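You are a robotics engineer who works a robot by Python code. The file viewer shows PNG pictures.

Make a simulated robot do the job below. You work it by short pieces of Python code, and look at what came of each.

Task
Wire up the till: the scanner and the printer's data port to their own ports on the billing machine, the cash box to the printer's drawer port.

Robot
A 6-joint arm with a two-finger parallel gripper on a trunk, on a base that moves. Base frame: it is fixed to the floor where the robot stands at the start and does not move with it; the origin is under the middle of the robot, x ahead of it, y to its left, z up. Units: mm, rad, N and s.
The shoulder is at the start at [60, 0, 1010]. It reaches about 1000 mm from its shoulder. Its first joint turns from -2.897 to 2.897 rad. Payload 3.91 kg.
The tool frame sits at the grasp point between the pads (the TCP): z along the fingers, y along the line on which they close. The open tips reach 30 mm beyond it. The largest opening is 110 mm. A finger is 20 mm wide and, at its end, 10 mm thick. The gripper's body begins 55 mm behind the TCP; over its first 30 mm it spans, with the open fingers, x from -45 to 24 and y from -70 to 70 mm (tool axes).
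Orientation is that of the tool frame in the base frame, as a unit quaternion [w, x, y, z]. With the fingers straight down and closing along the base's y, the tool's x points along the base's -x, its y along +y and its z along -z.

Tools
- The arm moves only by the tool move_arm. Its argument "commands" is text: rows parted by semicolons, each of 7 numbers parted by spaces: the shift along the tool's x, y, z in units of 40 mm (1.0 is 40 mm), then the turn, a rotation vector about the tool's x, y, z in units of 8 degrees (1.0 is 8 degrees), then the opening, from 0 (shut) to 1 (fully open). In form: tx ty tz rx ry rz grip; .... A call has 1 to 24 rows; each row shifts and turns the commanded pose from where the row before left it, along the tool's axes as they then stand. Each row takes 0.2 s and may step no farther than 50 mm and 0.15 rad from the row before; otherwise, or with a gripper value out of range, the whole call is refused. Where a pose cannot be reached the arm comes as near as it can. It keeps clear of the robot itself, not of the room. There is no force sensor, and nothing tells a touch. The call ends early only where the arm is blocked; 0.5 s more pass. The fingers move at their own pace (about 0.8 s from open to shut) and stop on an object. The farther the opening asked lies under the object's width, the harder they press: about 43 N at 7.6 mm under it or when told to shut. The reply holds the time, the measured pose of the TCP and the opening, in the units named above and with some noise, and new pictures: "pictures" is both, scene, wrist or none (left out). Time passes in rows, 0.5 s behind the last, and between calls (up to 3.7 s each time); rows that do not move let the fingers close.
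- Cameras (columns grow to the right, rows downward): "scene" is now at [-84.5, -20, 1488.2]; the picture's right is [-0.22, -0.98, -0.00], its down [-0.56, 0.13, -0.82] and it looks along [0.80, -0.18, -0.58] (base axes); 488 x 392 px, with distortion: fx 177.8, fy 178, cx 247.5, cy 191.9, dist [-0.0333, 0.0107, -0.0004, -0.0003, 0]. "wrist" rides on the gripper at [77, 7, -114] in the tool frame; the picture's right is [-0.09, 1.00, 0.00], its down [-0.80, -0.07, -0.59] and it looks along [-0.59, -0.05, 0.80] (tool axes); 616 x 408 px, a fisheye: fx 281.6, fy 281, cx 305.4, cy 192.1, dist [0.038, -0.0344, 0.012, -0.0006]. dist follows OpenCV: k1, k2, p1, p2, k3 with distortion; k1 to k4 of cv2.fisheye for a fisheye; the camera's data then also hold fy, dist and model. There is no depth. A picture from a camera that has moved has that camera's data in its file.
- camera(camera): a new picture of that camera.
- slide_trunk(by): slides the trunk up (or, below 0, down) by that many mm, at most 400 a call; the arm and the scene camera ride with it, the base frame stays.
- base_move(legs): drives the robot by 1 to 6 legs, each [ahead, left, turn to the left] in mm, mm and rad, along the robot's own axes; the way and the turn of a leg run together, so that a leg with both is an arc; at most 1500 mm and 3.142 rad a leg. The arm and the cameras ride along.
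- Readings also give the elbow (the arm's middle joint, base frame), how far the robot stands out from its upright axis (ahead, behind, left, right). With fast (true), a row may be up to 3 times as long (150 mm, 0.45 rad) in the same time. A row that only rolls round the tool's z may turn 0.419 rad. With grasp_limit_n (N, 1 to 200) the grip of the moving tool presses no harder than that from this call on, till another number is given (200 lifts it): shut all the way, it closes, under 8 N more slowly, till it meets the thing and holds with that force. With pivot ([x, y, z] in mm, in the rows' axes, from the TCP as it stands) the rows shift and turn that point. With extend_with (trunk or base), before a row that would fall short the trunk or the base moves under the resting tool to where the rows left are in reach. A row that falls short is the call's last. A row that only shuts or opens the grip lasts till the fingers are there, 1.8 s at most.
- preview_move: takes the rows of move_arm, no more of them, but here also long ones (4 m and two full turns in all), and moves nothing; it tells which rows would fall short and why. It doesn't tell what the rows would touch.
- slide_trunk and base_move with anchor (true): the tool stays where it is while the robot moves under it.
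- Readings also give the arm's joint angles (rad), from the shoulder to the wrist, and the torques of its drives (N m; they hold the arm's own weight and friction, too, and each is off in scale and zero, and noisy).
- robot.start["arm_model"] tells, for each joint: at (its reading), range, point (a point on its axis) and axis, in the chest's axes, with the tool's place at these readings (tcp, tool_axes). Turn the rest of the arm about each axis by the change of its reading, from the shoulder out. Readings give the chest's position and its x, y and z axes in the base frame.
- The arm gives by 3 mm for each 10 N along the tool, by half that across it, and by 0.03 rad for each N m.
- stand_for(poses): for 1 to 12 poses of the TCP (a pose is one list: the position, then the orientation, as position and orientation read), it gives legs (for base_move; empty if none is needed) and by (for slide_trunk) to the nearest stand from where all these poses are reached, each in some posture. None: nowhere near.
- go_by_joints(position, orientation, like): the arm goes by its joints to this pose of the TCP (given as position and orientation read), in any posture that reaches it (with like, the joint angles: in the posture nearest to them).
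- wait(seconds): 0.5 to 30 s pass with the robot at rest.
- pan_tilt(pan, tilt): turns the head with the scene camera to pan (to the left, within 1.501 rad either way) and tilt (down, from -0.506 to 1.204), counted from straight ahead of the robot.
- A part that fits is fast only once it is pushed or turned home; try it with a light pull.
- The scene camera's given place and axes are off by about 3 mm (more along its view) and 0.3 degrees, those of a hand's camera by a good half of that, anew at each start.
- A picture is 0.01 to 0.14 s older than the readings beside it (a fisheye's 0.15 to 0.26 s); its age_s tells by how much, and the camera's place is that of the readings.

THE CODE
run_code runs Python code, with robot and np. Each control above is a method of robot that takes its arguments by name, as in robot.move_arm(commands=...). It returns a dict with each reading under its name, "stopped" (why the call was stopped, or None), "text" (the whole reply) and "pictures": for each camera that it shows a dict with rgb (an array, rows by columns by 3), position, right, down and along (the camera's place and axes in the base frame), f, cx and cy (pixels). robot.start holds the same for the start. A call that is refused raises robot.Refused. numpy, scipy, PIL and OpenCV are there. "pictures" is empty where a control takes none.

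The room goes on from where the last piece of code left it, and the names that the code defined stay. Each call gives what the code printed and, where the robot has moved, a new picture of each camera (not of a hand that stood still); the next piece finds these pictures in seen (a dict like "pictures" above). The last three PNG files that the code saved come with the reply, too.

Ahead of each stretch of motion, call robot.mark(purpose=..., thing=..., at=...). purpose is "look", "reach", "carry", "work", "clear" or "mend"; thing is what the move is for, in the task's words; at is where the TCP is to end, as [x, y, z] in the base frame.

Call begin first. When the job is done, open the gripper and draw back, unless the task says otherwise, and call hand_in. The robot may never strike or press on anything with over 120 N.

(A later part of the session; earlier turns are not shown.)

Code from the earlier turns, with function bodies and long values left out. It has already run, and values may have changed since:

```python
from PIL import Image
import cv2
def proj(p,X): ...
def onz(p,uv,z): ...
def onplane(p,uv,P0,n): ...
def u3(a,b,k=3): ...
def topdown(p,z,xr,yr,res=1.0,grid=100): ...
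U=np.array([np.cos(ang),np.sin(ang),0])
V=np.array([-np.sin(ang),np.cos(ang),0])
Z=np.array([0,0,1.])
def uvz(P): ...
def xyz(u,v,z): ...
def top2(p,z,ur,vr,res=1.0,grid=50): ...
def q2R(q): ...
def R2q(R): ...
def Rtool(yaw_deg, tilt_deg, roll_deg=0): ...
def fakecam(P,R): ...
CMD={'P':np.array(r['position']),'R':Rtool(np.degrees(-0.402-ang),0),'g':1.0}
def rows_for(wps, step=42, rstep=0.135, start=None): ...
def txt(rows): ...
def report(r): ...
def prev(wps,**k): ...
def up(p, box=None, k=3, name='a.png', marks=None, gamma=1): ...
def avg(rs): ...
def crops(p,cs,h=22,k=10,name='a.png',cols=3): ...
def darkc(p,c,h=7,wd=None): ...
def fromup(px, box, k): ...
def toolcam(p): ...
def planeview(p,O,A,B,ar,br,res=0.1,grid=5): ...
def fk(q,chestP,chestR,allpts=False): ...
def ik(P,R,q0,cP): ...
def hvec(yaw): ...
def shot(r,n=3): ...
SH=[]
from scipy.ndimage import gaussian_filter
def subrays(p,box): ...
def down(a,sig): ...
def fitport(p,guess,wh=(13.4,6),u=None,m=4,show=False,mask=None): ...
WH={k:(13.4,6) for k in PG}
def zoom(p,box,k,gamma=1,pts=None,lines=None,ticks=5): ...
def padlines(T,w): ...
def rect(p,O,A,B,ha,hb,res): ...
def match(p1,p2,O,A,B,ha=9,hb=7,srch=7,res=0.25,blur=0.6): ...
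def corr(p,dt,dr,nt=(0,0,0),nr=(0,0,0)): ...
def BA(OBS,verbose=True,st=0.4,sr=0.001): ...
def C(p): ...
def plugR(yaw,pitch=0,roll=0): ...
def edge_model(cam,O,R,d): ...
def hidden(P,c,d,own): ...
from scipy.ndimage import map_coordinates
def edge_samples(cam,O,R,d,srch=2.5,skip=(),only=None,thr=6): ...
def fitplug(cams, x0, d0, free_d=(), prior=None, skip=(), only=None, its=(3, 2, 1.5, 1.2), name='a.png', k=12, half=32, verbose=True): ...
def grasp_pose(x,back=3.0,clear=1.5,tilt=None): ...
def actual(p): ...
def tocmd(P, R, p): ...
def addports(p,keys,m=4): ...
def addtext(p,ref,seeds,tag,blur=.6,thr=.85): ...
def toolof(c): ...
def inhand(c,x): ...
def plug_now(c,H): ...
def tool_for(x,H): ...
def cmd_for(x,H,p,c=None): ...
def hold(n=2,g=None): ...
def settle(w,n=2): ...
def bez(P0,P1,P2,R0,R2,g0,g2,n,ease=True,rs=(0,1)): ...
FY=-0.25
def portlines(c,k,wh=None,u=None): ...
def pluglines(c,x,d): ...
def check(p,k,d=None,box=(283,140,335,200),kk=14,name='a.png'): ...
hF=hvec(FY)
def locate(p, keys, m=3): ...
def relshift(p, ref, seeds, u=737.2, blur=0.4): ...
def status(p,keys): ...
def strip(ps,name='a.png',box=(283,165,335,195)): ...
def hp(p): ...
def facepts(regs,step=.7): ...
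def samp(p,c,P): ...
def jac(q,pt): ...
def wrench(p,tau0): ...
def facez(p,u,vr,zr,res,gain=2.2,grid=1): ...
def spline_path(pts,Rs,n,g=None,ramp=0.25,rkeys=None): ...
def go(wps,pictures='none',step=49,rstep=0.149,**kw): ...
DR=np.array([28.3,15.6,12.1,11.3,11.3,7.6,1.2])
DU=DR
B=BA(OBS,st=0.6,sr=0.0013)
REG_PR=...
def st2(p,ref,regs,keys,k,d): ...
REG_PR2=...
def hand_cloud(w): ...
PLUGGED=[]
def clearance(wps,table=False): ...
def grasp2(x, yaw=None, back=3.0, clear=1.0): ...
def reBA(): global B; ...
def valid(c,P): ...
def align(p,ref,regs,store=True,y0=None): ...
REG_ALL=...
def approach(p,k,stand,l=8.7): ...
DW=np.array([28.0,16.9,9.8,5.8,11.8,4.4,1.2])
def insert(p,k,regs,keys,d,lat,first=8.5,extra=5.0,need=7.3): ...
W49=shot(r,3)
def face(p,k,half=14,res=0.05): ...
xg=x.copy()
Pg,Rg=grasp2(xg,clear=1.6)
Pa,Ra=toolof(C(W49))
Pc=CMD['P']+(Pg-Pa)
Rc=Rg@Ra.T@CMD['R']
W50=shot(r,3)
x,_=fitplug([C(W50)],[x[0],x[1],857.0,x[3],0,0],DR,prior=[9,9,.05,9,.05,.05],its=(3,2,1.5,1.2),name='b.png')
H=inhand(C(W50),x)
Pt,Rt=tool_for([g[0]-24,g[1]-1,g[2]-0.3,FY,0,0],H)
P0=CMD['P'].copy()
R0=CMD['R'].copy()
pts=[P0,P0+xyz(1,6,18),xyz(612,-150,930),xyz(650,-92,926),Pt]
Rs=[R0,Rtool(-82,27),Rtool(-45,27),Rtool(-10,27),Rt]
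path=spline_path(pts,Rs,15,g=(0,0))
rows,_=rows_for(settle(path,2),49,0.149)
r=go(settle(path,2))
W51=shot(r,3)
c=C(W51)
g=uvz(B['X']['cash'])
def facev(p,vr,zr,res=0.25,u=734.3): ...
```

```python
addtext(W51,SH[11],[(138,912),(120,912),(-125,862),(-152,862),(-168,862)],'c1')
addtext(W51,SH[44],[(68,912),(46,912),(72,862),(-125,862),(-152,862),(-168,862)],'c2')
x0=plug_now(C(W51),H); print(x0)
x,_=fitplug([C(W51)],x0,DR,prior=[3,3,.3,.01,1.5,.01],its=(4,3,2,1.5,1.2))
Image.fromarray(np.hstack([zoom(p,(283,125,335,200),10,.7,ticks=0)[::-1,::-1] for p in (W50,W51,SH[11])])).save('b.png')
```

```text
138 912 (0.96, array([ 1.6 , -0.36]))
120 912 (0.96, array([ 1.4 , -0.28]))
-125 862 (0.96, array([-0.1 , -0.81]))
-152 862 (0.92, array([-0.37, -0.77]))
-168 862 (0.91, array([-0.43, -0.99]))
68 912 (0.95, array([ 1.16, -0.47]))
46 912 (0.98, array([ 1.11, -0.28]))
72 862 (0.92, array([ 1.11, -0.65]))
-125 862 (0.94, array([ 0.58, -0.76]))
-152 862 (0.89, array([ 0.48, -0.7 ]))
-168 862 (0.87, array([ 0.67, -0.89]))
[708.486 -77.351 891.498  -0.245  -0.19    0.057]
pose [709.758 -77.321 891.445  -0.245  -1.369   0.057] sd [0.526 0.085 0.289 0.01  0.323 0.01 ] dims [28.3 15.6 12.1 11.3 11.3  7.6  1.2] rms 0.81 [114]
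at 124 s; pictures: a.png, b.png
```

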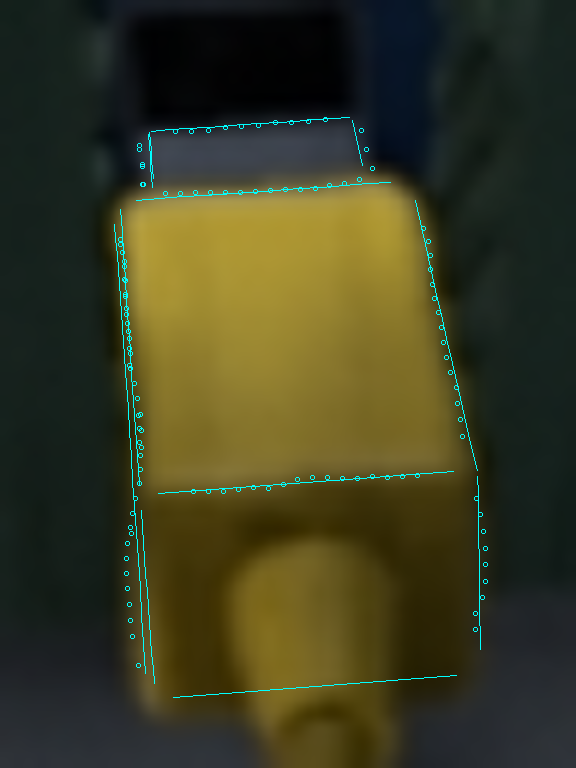

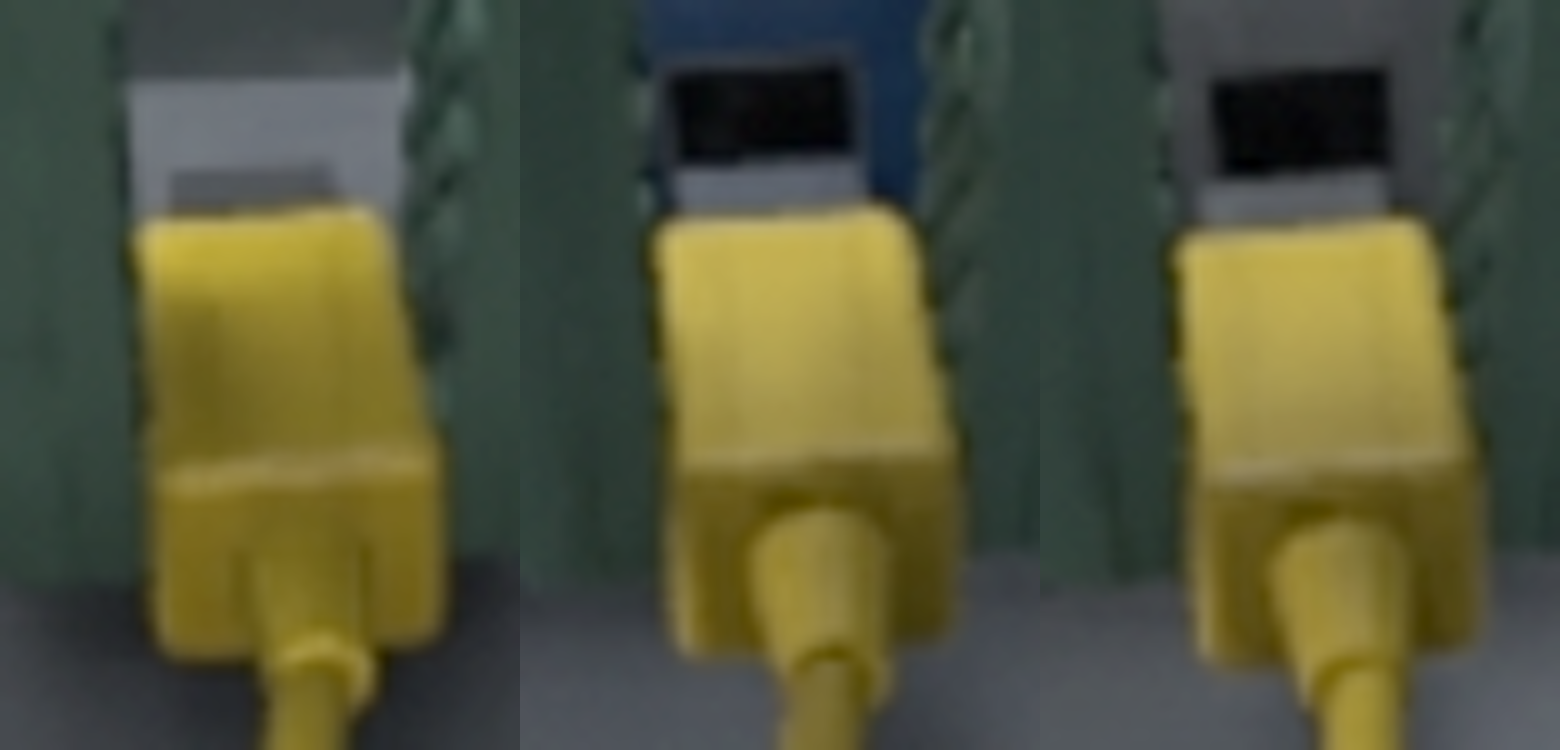

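```python
reBA()
def edges(p,k):
    g=uvz(B['X'][k]); c=C(p); G=p['rgb'].astype(float).mean(2)
    def prof(P): uv=proj(c,P); return map_coordinates(G,[uv[:,1],uv[:,0]],order=3)
    vs=np.arange(-9,9,.05); pv=np.mean([prof(np.array([xyz(g[0],g[1]+v,g[2]+z) for v in vs])) for z in (-1,0,1,2)],0)
    zs=np.arange(-2,9,.05); pz=np.mean([prof(np.array([xyz(g[0],g[1]+v,g[2]+z) for z in zs])) for v in (-3,-1.5,0,1.5,3)],0)
    dv=np.gradient(gaussian_filter(pv,5)); dz=np.gradient(gaussian_filter(pz,5))
    a=vs[np.argmin(np.where((vs>-8)&(vs<-3),dv,0))]; b=vs[np.argmax(np.where((vs<8)&(vs>3),dv,0))]; t=zs[np.argmax(np.where(zs<6,dz,0))]
    return round(a,2),round(b,2),'mid',round((a+b)/2,2),'top',round(t,2)
print(edges(W51,'cash'),edges(SH[11],'pDr'))
print('now',plug_now(C(W51),H),uvz(B['X']['cash']))
# first yellow plug's pose when seated, by its own in-hand fit
x11,_=fitplug([C(SH[11])],plug_now(C(SH[11]),H),DR,prior=[3,3,.01,.01,.01,.01],name=None); H11=inhand(C(SH[11]),x11); print(H11[0])
x51,_=fitplug([C(W51)],plug_now(C(W51),H),DR,prior=[3,3,.01,.01,.01,.01],name=None); H51=inhand(C(W51),x51); print(H51[0])
for i in range(11,17): print(i,plug_now(C(SH[i]),H11),uvz(B['X']['pDr']))
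```

```text
dt [ 0.381 -2.702 -2.637] dr [-1.759 -3.738 -2.089] face [735.715   5.962 891.93 ] {'scan': [737.23, 541.89, 891.99], 'bS': [736.42, 407.14, 891.87], 'net': [735.83, 332.18, 891.95], 'bP': [735.42, 257.13, 891.97], 'pD': [734.74, 128.17, 891.98], 'pDr': [734.6, 56.14, 891.89], 'cash': [733.74, -78.08, 891.85]}
(np.float64(-6.3), np.float64(6.25), 'mid', np.float64(-0.02), 'top', np.float64(4.05)) (np.float64(-6.1), np.float64(6.65), 'mid', np.float64(0.28), 'top', np.float64(4.25))
now [709.055 -77.606 891.574  -0.253  -0.173   0.026] [733.735 -78.079 891.853]
pose [708.342  58.258 892.201  -0.171   0.447   0.213] sd [0.259 0.074 0.01  0.01  0.01  0.01 ] dims [28.3 15.6 12.1 11.3 11.3  7.6  1.2] rms 0.85 [115]
[-11.594  -0.025  35.908]
pose [710.471 -77.597 891.574  -0.254  -0.174   0.026] sd [0.175 0.074 0.01  0.01  0.01  0.01 ] dims [28.3 15.6 12.1 11.3 11.3  7.6  1.2] rms 0.92 [115]
[-13.438  -0.184  36.842]
11 [708.342  58.258 892.201  -0.171   0.447   0.213] [734.6    56.138 891.889]
12 [721.759  55.426 891.33   -0.175   0.418   0.146] [734.6    56.138 891.889]
13 [726.346  55.481 892.182  -0.118   0.388   0.149] [734.6    56.138 891.889]
14 [733.459  55.497 892.233  -0.177  -0.06    0.149] [734.6    56.138 891.889]
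15 [735.081  55.479 892.298  -0.157  -0.736   0.069] [734.6    56.138 891.889]
16 [735.076  55.489 892.178  -0.161   0.304   0.048] [734.6    56.138 891.889]
at 124 s; pictures: none, as the robot has not moved
```

```python
H11[0][1]=-0.2
for i in range(12,17):
    locate(SH[i],['pD','cash','bP'],m=4); y,e=align(SH[i],SH[i-1],REG_PR2); print(i,plug_now(C(SH[i]),H11),round(e,2))
print(uvz(B['X']['pDr']))
```

```text
12 [721.533  55.837 891.466  -0.174   0.364   0.203] 0.22
13 [726.12   55.9   892.314  -0.119   0.347   0.206] 0.22
14 [733.228  55.913 892.362  -0.167  -0.223   0.206] 0.22
15 [734.853  55.902 892.421  -0.151  -0.897   0.124] 0.18
16 [734.865  55.944 892.31   -0.195   0.452   0.092] 0.22
[734.6    56.138 891.889]
at 124 s; pictures: none, as the robot has not moved
```

```python
for p in (SH[3],W50):
    P,R=toolof(C(p)); print(uvz(P),p['tcp'][2],uvz(R[:,2]))
x0=plug_now(C(SH[3]),H); x3,_=fitplug([C(SH[3])],[x0[0],x0[1],857,x0[3],0,0],DR,prior=[9,9,.05,9,.05,.05],name=None); H3=inhand(C(SH[3]),x3); print(H3[0])
H3[0][1]=-0.2
for i in (11,13,14,16): print(i,plug_now(C(SH[i]),H3)-np.r_[uvz(B['X']['pDr']),0,0,0])
x11,_=fitplug([C(SH[11])],plug_now(C(SH[11]),H3),DR,prior=[3,3,.01,.01,.01,.01],name=None); H11=inhand(C(SH[11]),x11); print(H11[0]); H11[0][1]=-0.2
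for i in (11,13,14,16): print(i,plug_now(C(SH[i]),H11)-np.r_[uvz(B['X']['pDr']),0,0,0])
```

```text
[627.652 400.786 883.707] 882.8 [ 0.004  0.458 -0.889]
[ 588.369 -208.665  883.8  ] 883.9 [ 0.042 -0.45  -0.892]
pose [628.049 427.755 857.008  89.06    0.014  -0.001] sd [0.104 0.216 0.052 0.317 0.056 0.05 ] dims [28.3 15.6 12.1 11.3 11.3  7.6  1.2] rms 0.89 [100]
[-11.766  -0.104  36.082]
11 [-26.026   1.945   0.236  -0.17    0.084   0.213]
13 [-8.247 -0.238  0.349 -0.118 -0.016  0.206]
14 [-1.14  -0.225  0.394 -0.165 -0.586  0.206]
16 [ 0.498 -0.194  0.345 -0.194  0.088  0.092]
pose [708.763  58.258 892.125  -0.17    0.083   0.213] sd [0.218 0.077 0.01  0.01  0.01  0.01 ] dims [28.3 15.6 12.1 11.3 11.3  7.6  1.2] rms 0.88 [122]
[-11.934  -0.024  36.169]
11 [-25.837   1.945   0.235  -0.17    0.083   0.213]
13 [-8.059 -0.238  0.348 -0.118 -0.017  0.206]
14 [-0.951 -0.226  0.392 -0.165 -0.586  0.206]
16 [ 0.687 -0.195  0.345 -0.194  0.088  0.092]
at 124 s; pictures: none, as the robot has not moved
```

```python
BIAS=np.array([0.4,-0.35,0.4])
tgt=uvz(B['X']['cash'])+BIAS
Pend,_=cmd_for([tgt[0],tgt[1],tgt[2],FY,0,0],H,W51)
robot.mark(purpose="work",thing="cash box lead into the cash box's port",at=[float(a) for a in Pend])
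regsC=[(108,150,904,920),(30,82,905,920),(57,90,856,868),(-182,-116,855,870),(-85,-72,905,920)]
r=go(approach(W51,'cash',2.0,l=11.4)); W52=shot(r,2); tau0=np.array(W52['tau']); st2(W52,W51,regsC[:4],[],'cash',DR)
```

```text
delta [11.599 -0.812  0.597]
t 125.0 stopped None uvz [693.641 -78.058 918.5  ] err uvz [-0.808  1.623 -0.496] rot err deg(uvz) [-0.233 -0.079 -0.114] w 14.7
 q [0.168, 0.684, 0.0, 1.562, 0.164, 0.431, -0.291] tau [0.19, -19.12, -0.36, -5.73, -0.62, -0.47, -0.07] chest [99.1, 25.9, 1009.9]
plug [719.162 -78.634 891.956  -0.264   0.079  -0.085] port [733.735 -78.079 891.853] fit 0.23
push F uvz [0. 0. 0.] M about tip [0. 0. 0.] | force-only at tip [0. 0. 0.] resid [0. 0. 0. 0. 0. 0.]
at 125 s; pictures: scene, wrist, a.png
```

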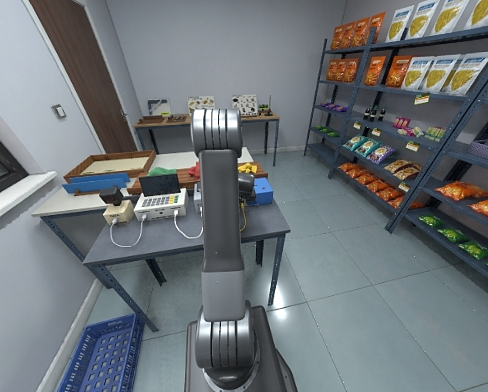

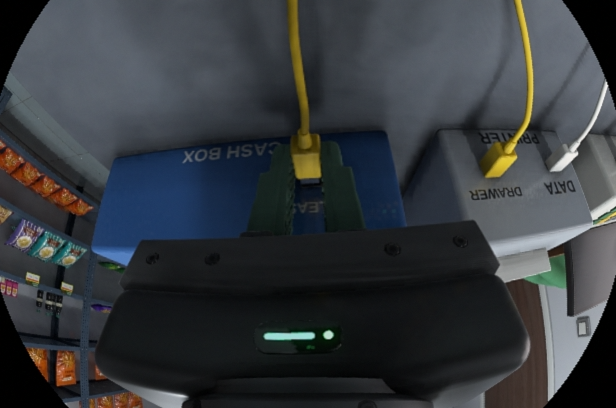

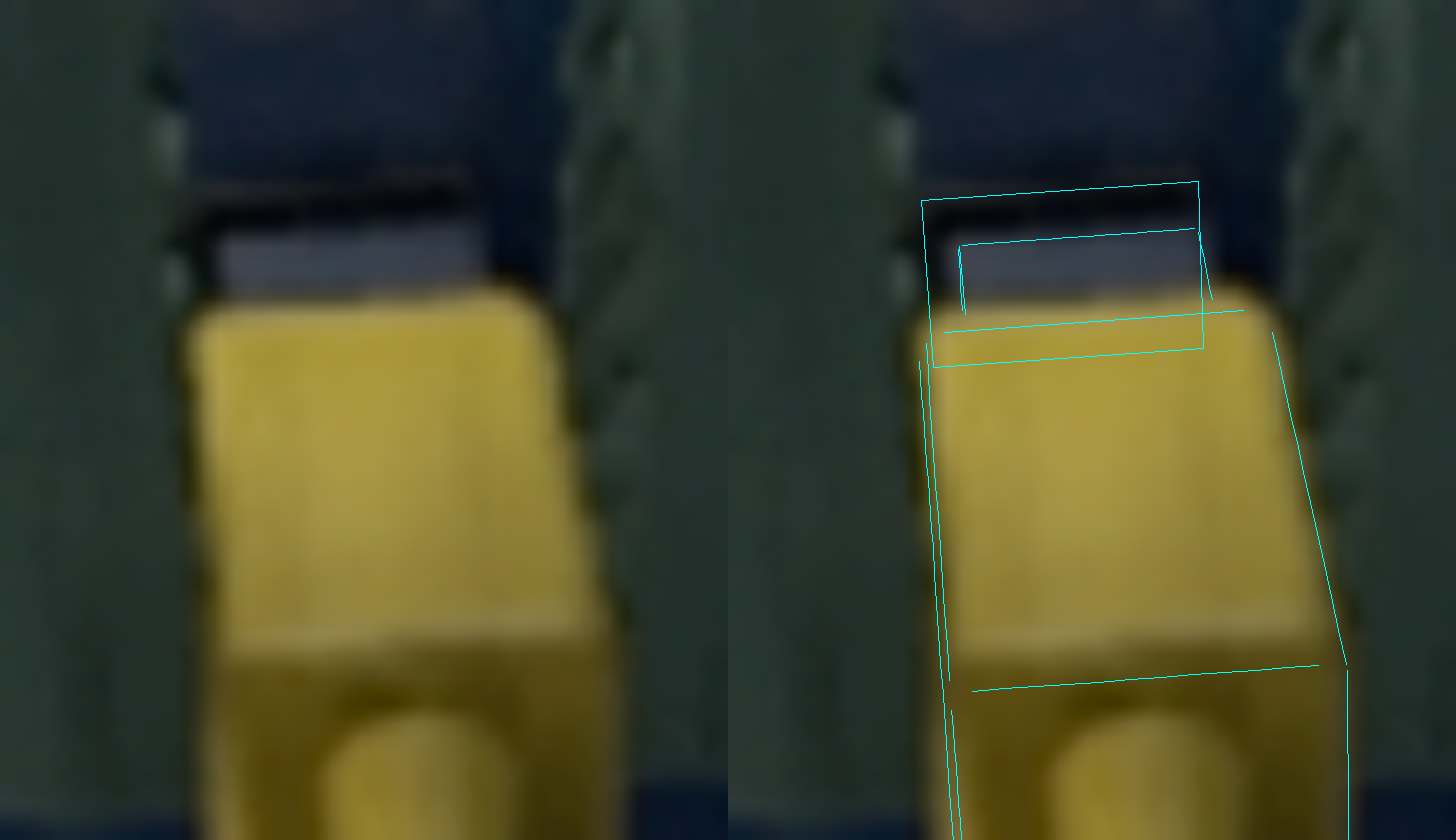

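```python
W53=insert(W52,'cash',regsC[:4],[],DR,0.3*V+0.3*Z,first=10.0,extra=10.0,need=9.5)
```

```text
t 126.4 stopped None uvz [700.994 -77.953 918.   ] err uvz [-3.454  1.472 -1.296] rot err deg(uvz) [-0.026  0.445  0.075] w 14.7
 q [0.164, 0.698, 0.0, 1.534, 0.157, 0.452, -0.281] tau [-0.28, -20.75, -0.27, -8.66, -1.06, -1.71, 0.06] chest [98.9, 26.1, 1009.9]
plug [727.75  -78.184 891.605  -0.152  -0.366  -0.003] port [733.735 -78.079 891.853] fit 0.23
push F uvz [5.065 0.653 1.97 ] M about tip [-0.933  0.309 -0.633] | force-only at tip [ 4.814 -0.427  1.73 ] resid [-0.049  0.002  0.031 -0.279 -0.022  0.121]
t 128.0 stopped None uvz [707.218 -78.005 918.4  ] err uvz [-13.615   1.491  -0.896] rot err deg(uvz) [0.058 1.286 0.002] w 14.7
 q [0.161, 0.717, 0.0, 1.497, 0.138, 0.487, -0.257] tau [-3.17, -21.54, -0.13, -16.25, -1.18, -5.43, 0.03] chest [96.1, 26.7, 1009.8]
plug [734.555 -78.139 891.627  -0.302  -1.206   0.031] port [733.735 -78.079 891.853] fit 0.23
push F uvz [22.578  1.497 -0.92 ] M about tip [-1.222 -0.176 -0.742] | force-only at tip [23.133  0.031 -0.52 ] resid [-0.071 -0.021  0.157 -0.321 -0.282  0.108]
at 128 s; pictures: scene, wrist, a.png
```

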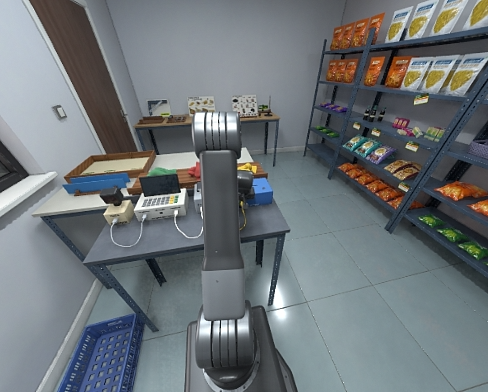

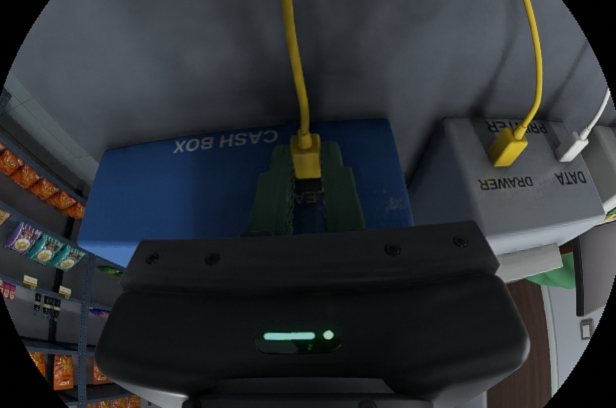

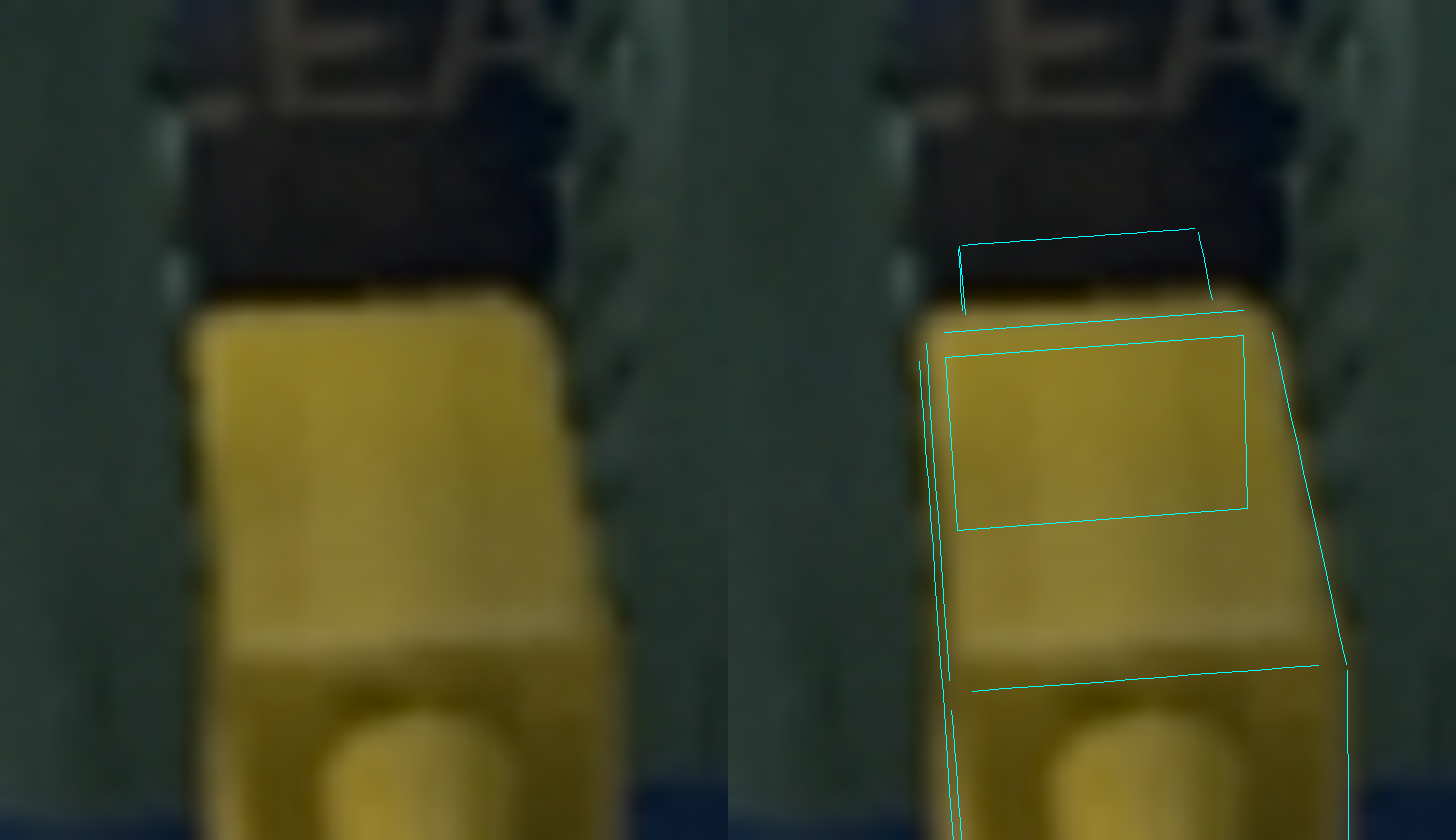

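```python
P0=CMD['P'].copy(); r=go([(P0-15.2*hF,CMD['R'],0,4)]); W54=shot(r,2); st2(W54,W53,regsC[:4],[],'cash',DR)
```

```text
t 129.2 stopped None uvz [707.048 -77.099 918.6  ] err uvz [ 1.414  2.331 -0.696] rot err deg(uvz) [-0.074 -0.302 -0.099] w 14.7
 q [0.161, 0.703, 0.0, 1.529, 0.152, 0.438, -0.272] tau [0.63, -21.59, -0.44, -3.84, -0.62, 0.45, -0.07] chest [101.2, 23.6, 1009.2]
plug [734.477 -78.115 891.526  -0.365   0.237  -0.191] port [733.735 -78.079 891.853] fit 0.2
push F uvz [-8.394  1.448  5.38 ] M about tip [-0.199 -0.101 -0.137] | force-only at tip [-8.202  1.162  5.537] resid [-0.009 -0.006  0.041 -0.023 -0.084  0.024]
at 129 s; pictures: scene, wrist, a.png
```

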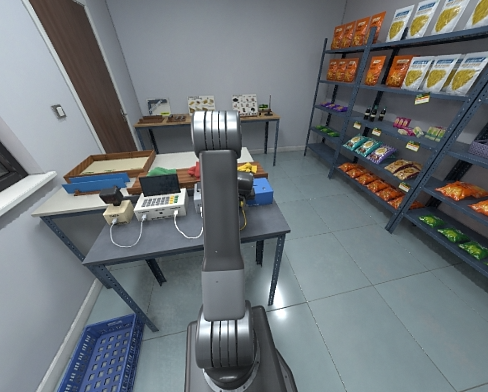

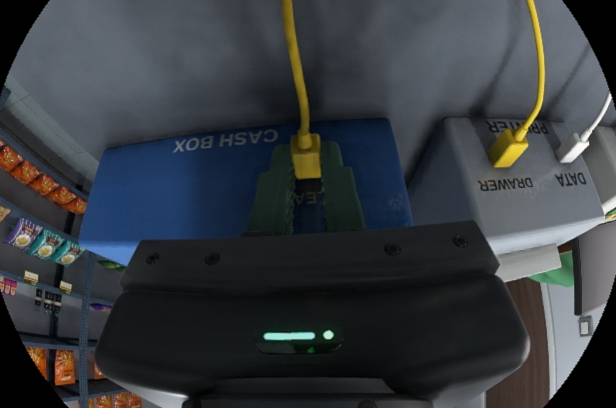

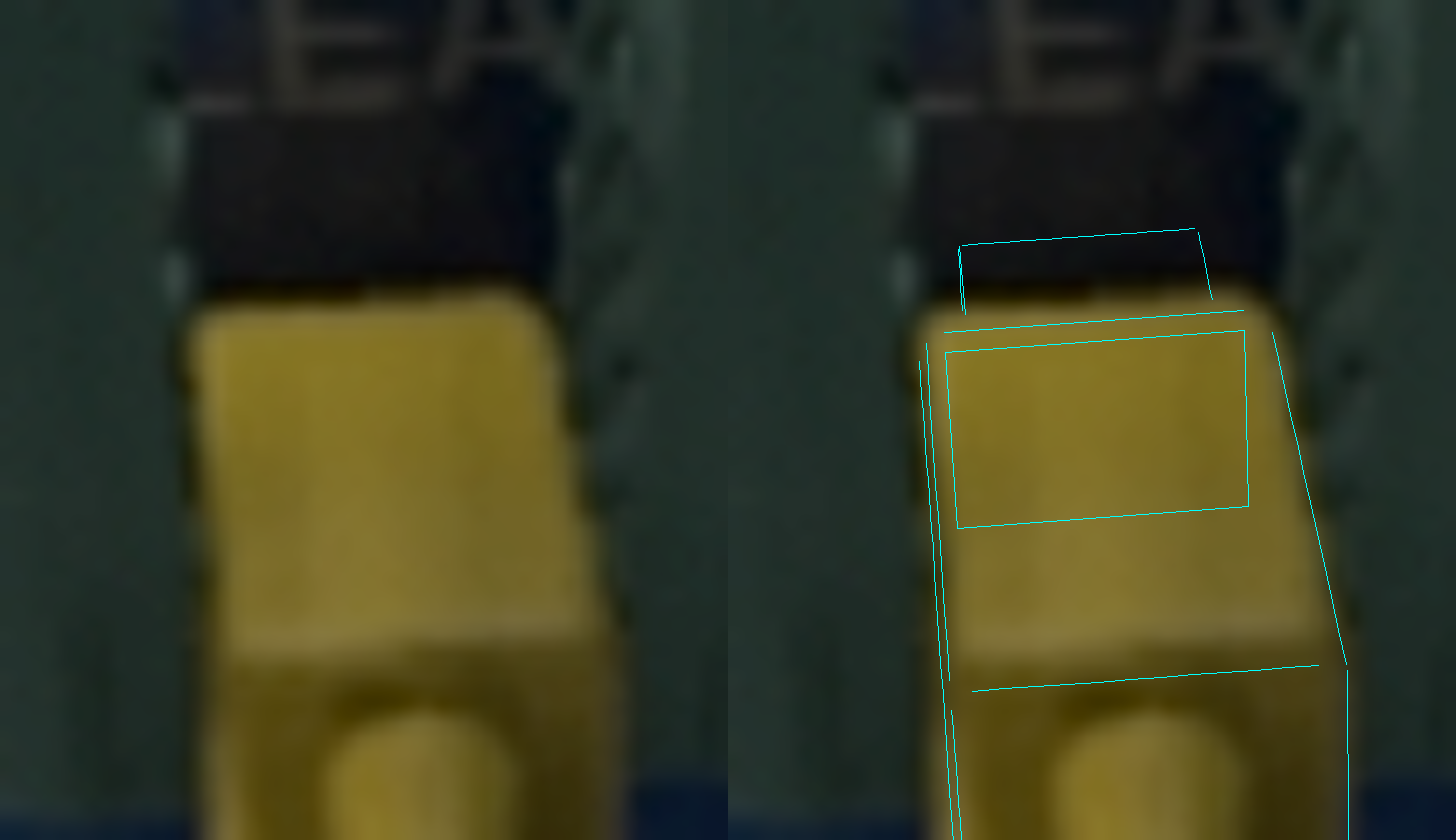

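```python
PLUGGED.append('cash')
P0=CMD['P']+1.9*hF; R0=CMD['R'].copy(); P1=P0-10*U+20*Z; Pe=xyz(575,130,1010)
path=spline_path([P0,P1,xyz(650,-45,985),Pe],[R0,R0,Rtool(0,29),Rtool(0,35)],11,g=(0.29,0.6))
print([ (uvz(w[0]).round(0).tolist(),round(w[2],2)) for w in path],clearance(path))
robot.mark(purpose="clear",thing="cash box lead",at=[float(a) for a in Pe])
r=go([(P0,R0,0),(P0,R0,0.29)]+settle(path,1)); W55=shot(r,4)
Image.fromarray(cv2.resize(W55['rgb'][::-1,::-1],None,fx=2.5,fy=2.5,interpolation=cv2.INTER_CUBIC)).save('a.png')
ims=[]
for k,d in (('scan',DU),('bS',DU),('bP',DW),('pD',DW),('pDr',DR),('cash',DR)):
    g=uvz(B['X'][k]); m=proj(C(W55),xyz(g[0]-12,g[1],g[2])).round().astype(int)
    box=(m[0]-22,m[1]-20,m[0]+22,m[1]+20)
    ims.append(np.vstack([zoom(W55,box,6,.8,ticks=0)[::-1,::-1],zoom(W55,box,6,.8,ticks=0,lines=pluglines(C(W55),[g[0]+.3,g[1],g[2],FY,0,0],d))[::-1,::-1]]))
Image.fromarray(np.hstack(ims)).save('b.png')
```

```text
[([703.0, -80.0, 929.0], np.float64(0.3)), ([693.0, -78.0, 946.0], np.float64(0.32)), ([674.0, -67.0, 967.0], np.float64(0.36)), ([651.0, -47.0, 984.0], np.float64(0.39)), ([632.0, -22.0, 996.0], np.float64(0.43)), ([616.0, 6.0, 1004.0], np.float64(0.46)), ([603.0, 37.0, 1008.0], np.float64(0.5)), ([592.0, 69.0, 1010.0], np.float64(0.53)), ([583.0, 99.0, 1010.0], np.float64(0.57)), ([578.0, 120.0, 1010.0], np.float64(0.59)), ([575.0, 130.0, 1010.0], np.float64(0.6))] {'cash': 7.1, 'plug_cash': 5.8}
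t 133.5 stopped None uvz [ 574.843  130.835 1009.8  ] err uvz [-0.157  0.835 -0.2  ] rot err deg(uvz) [ 0.018  0.205 -0.003] w 65.8
 q [-0.342, 0.279, 0.0, 2.082, -0.787, 0.278, 1.056] tau [0.29, -9.53, -0.42, -5.73, -0.7, -0.39, 0.03] chest [97.2, 26.3, 1010.3]
at 133 s; pictures: scene, wrist, a.png, b.png
```

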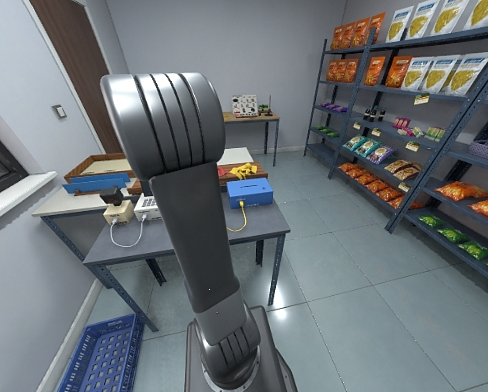

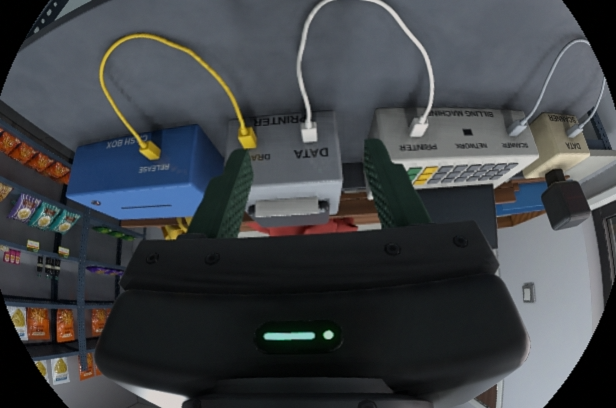

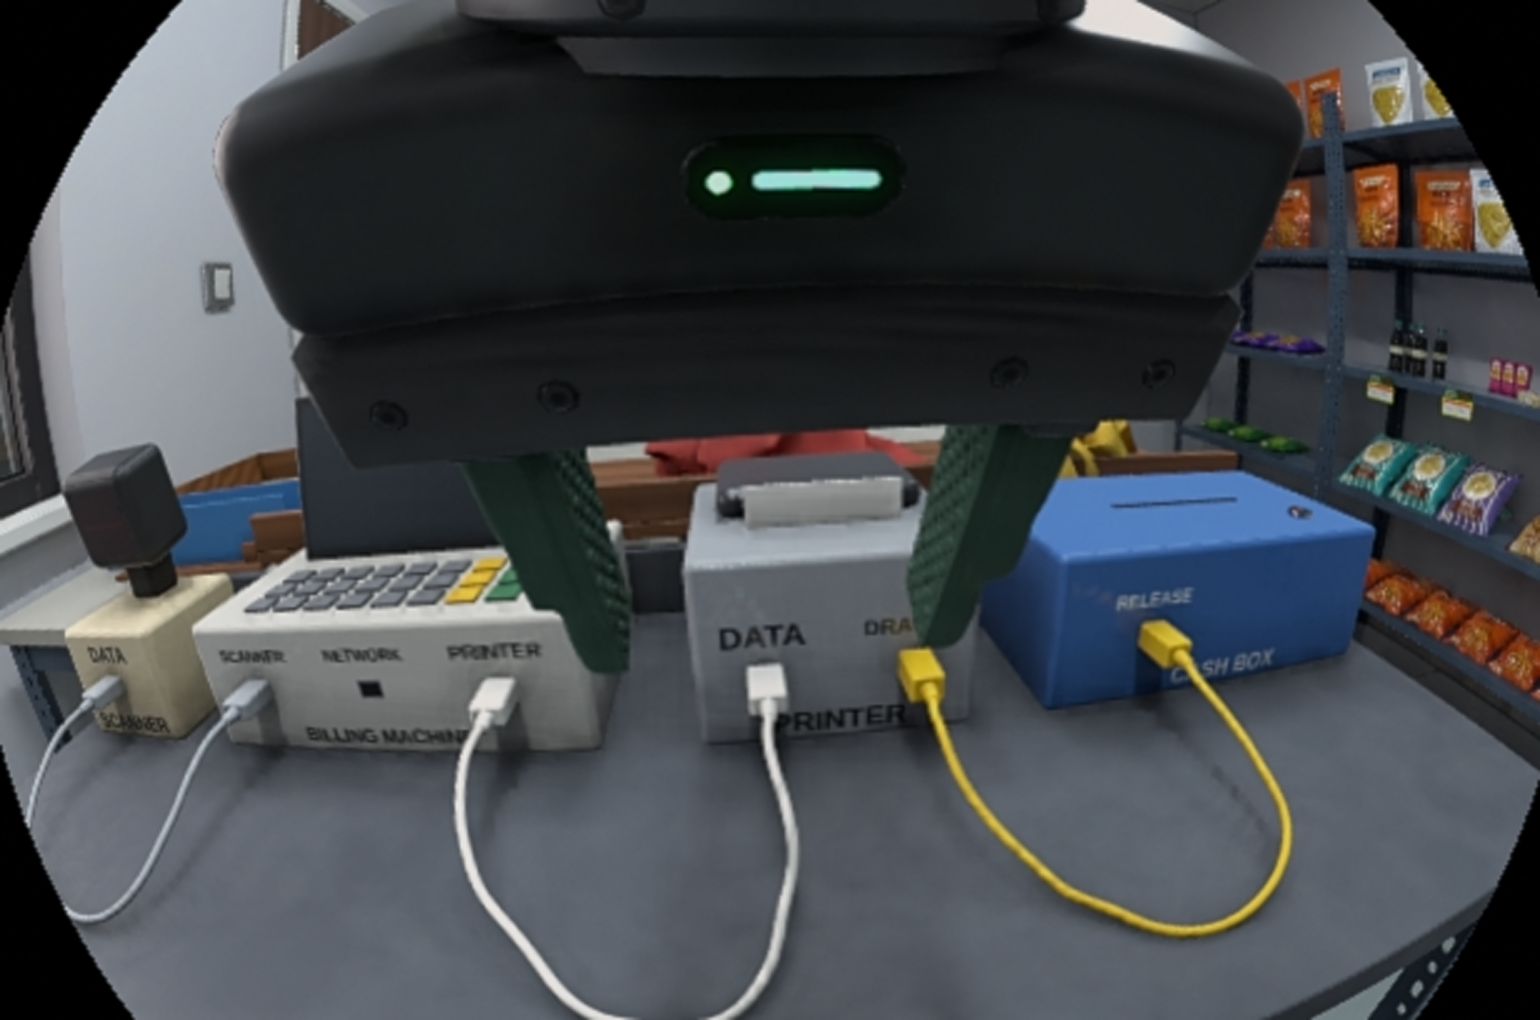

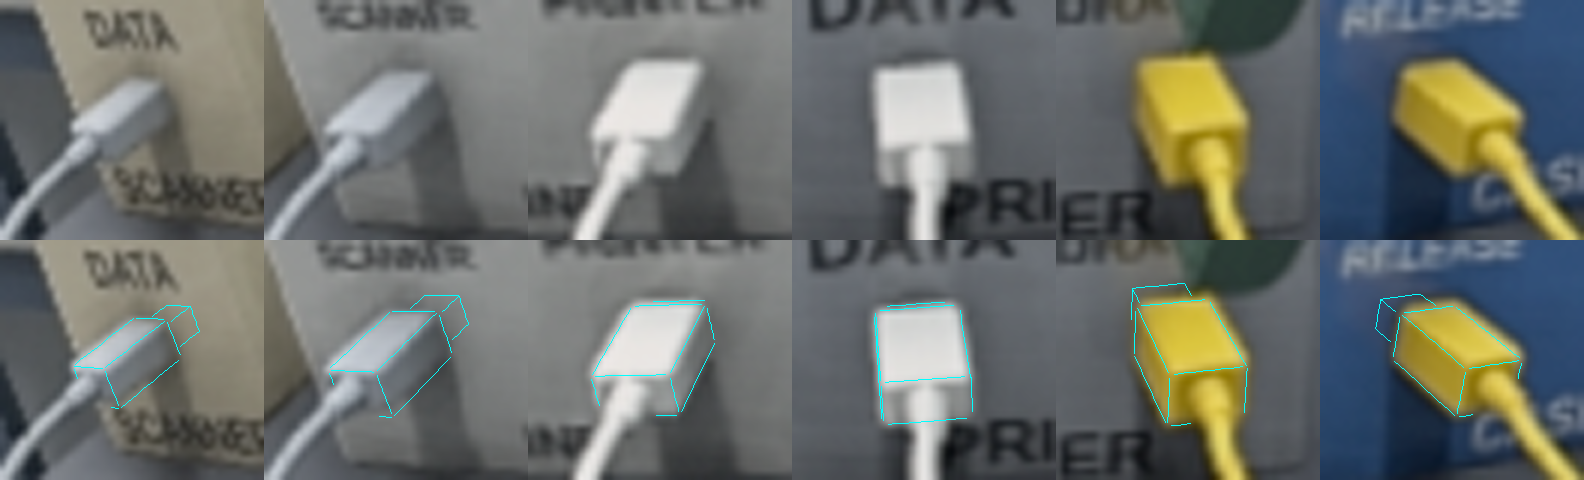

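Request:
hand_in()

```text
Handed in.
```

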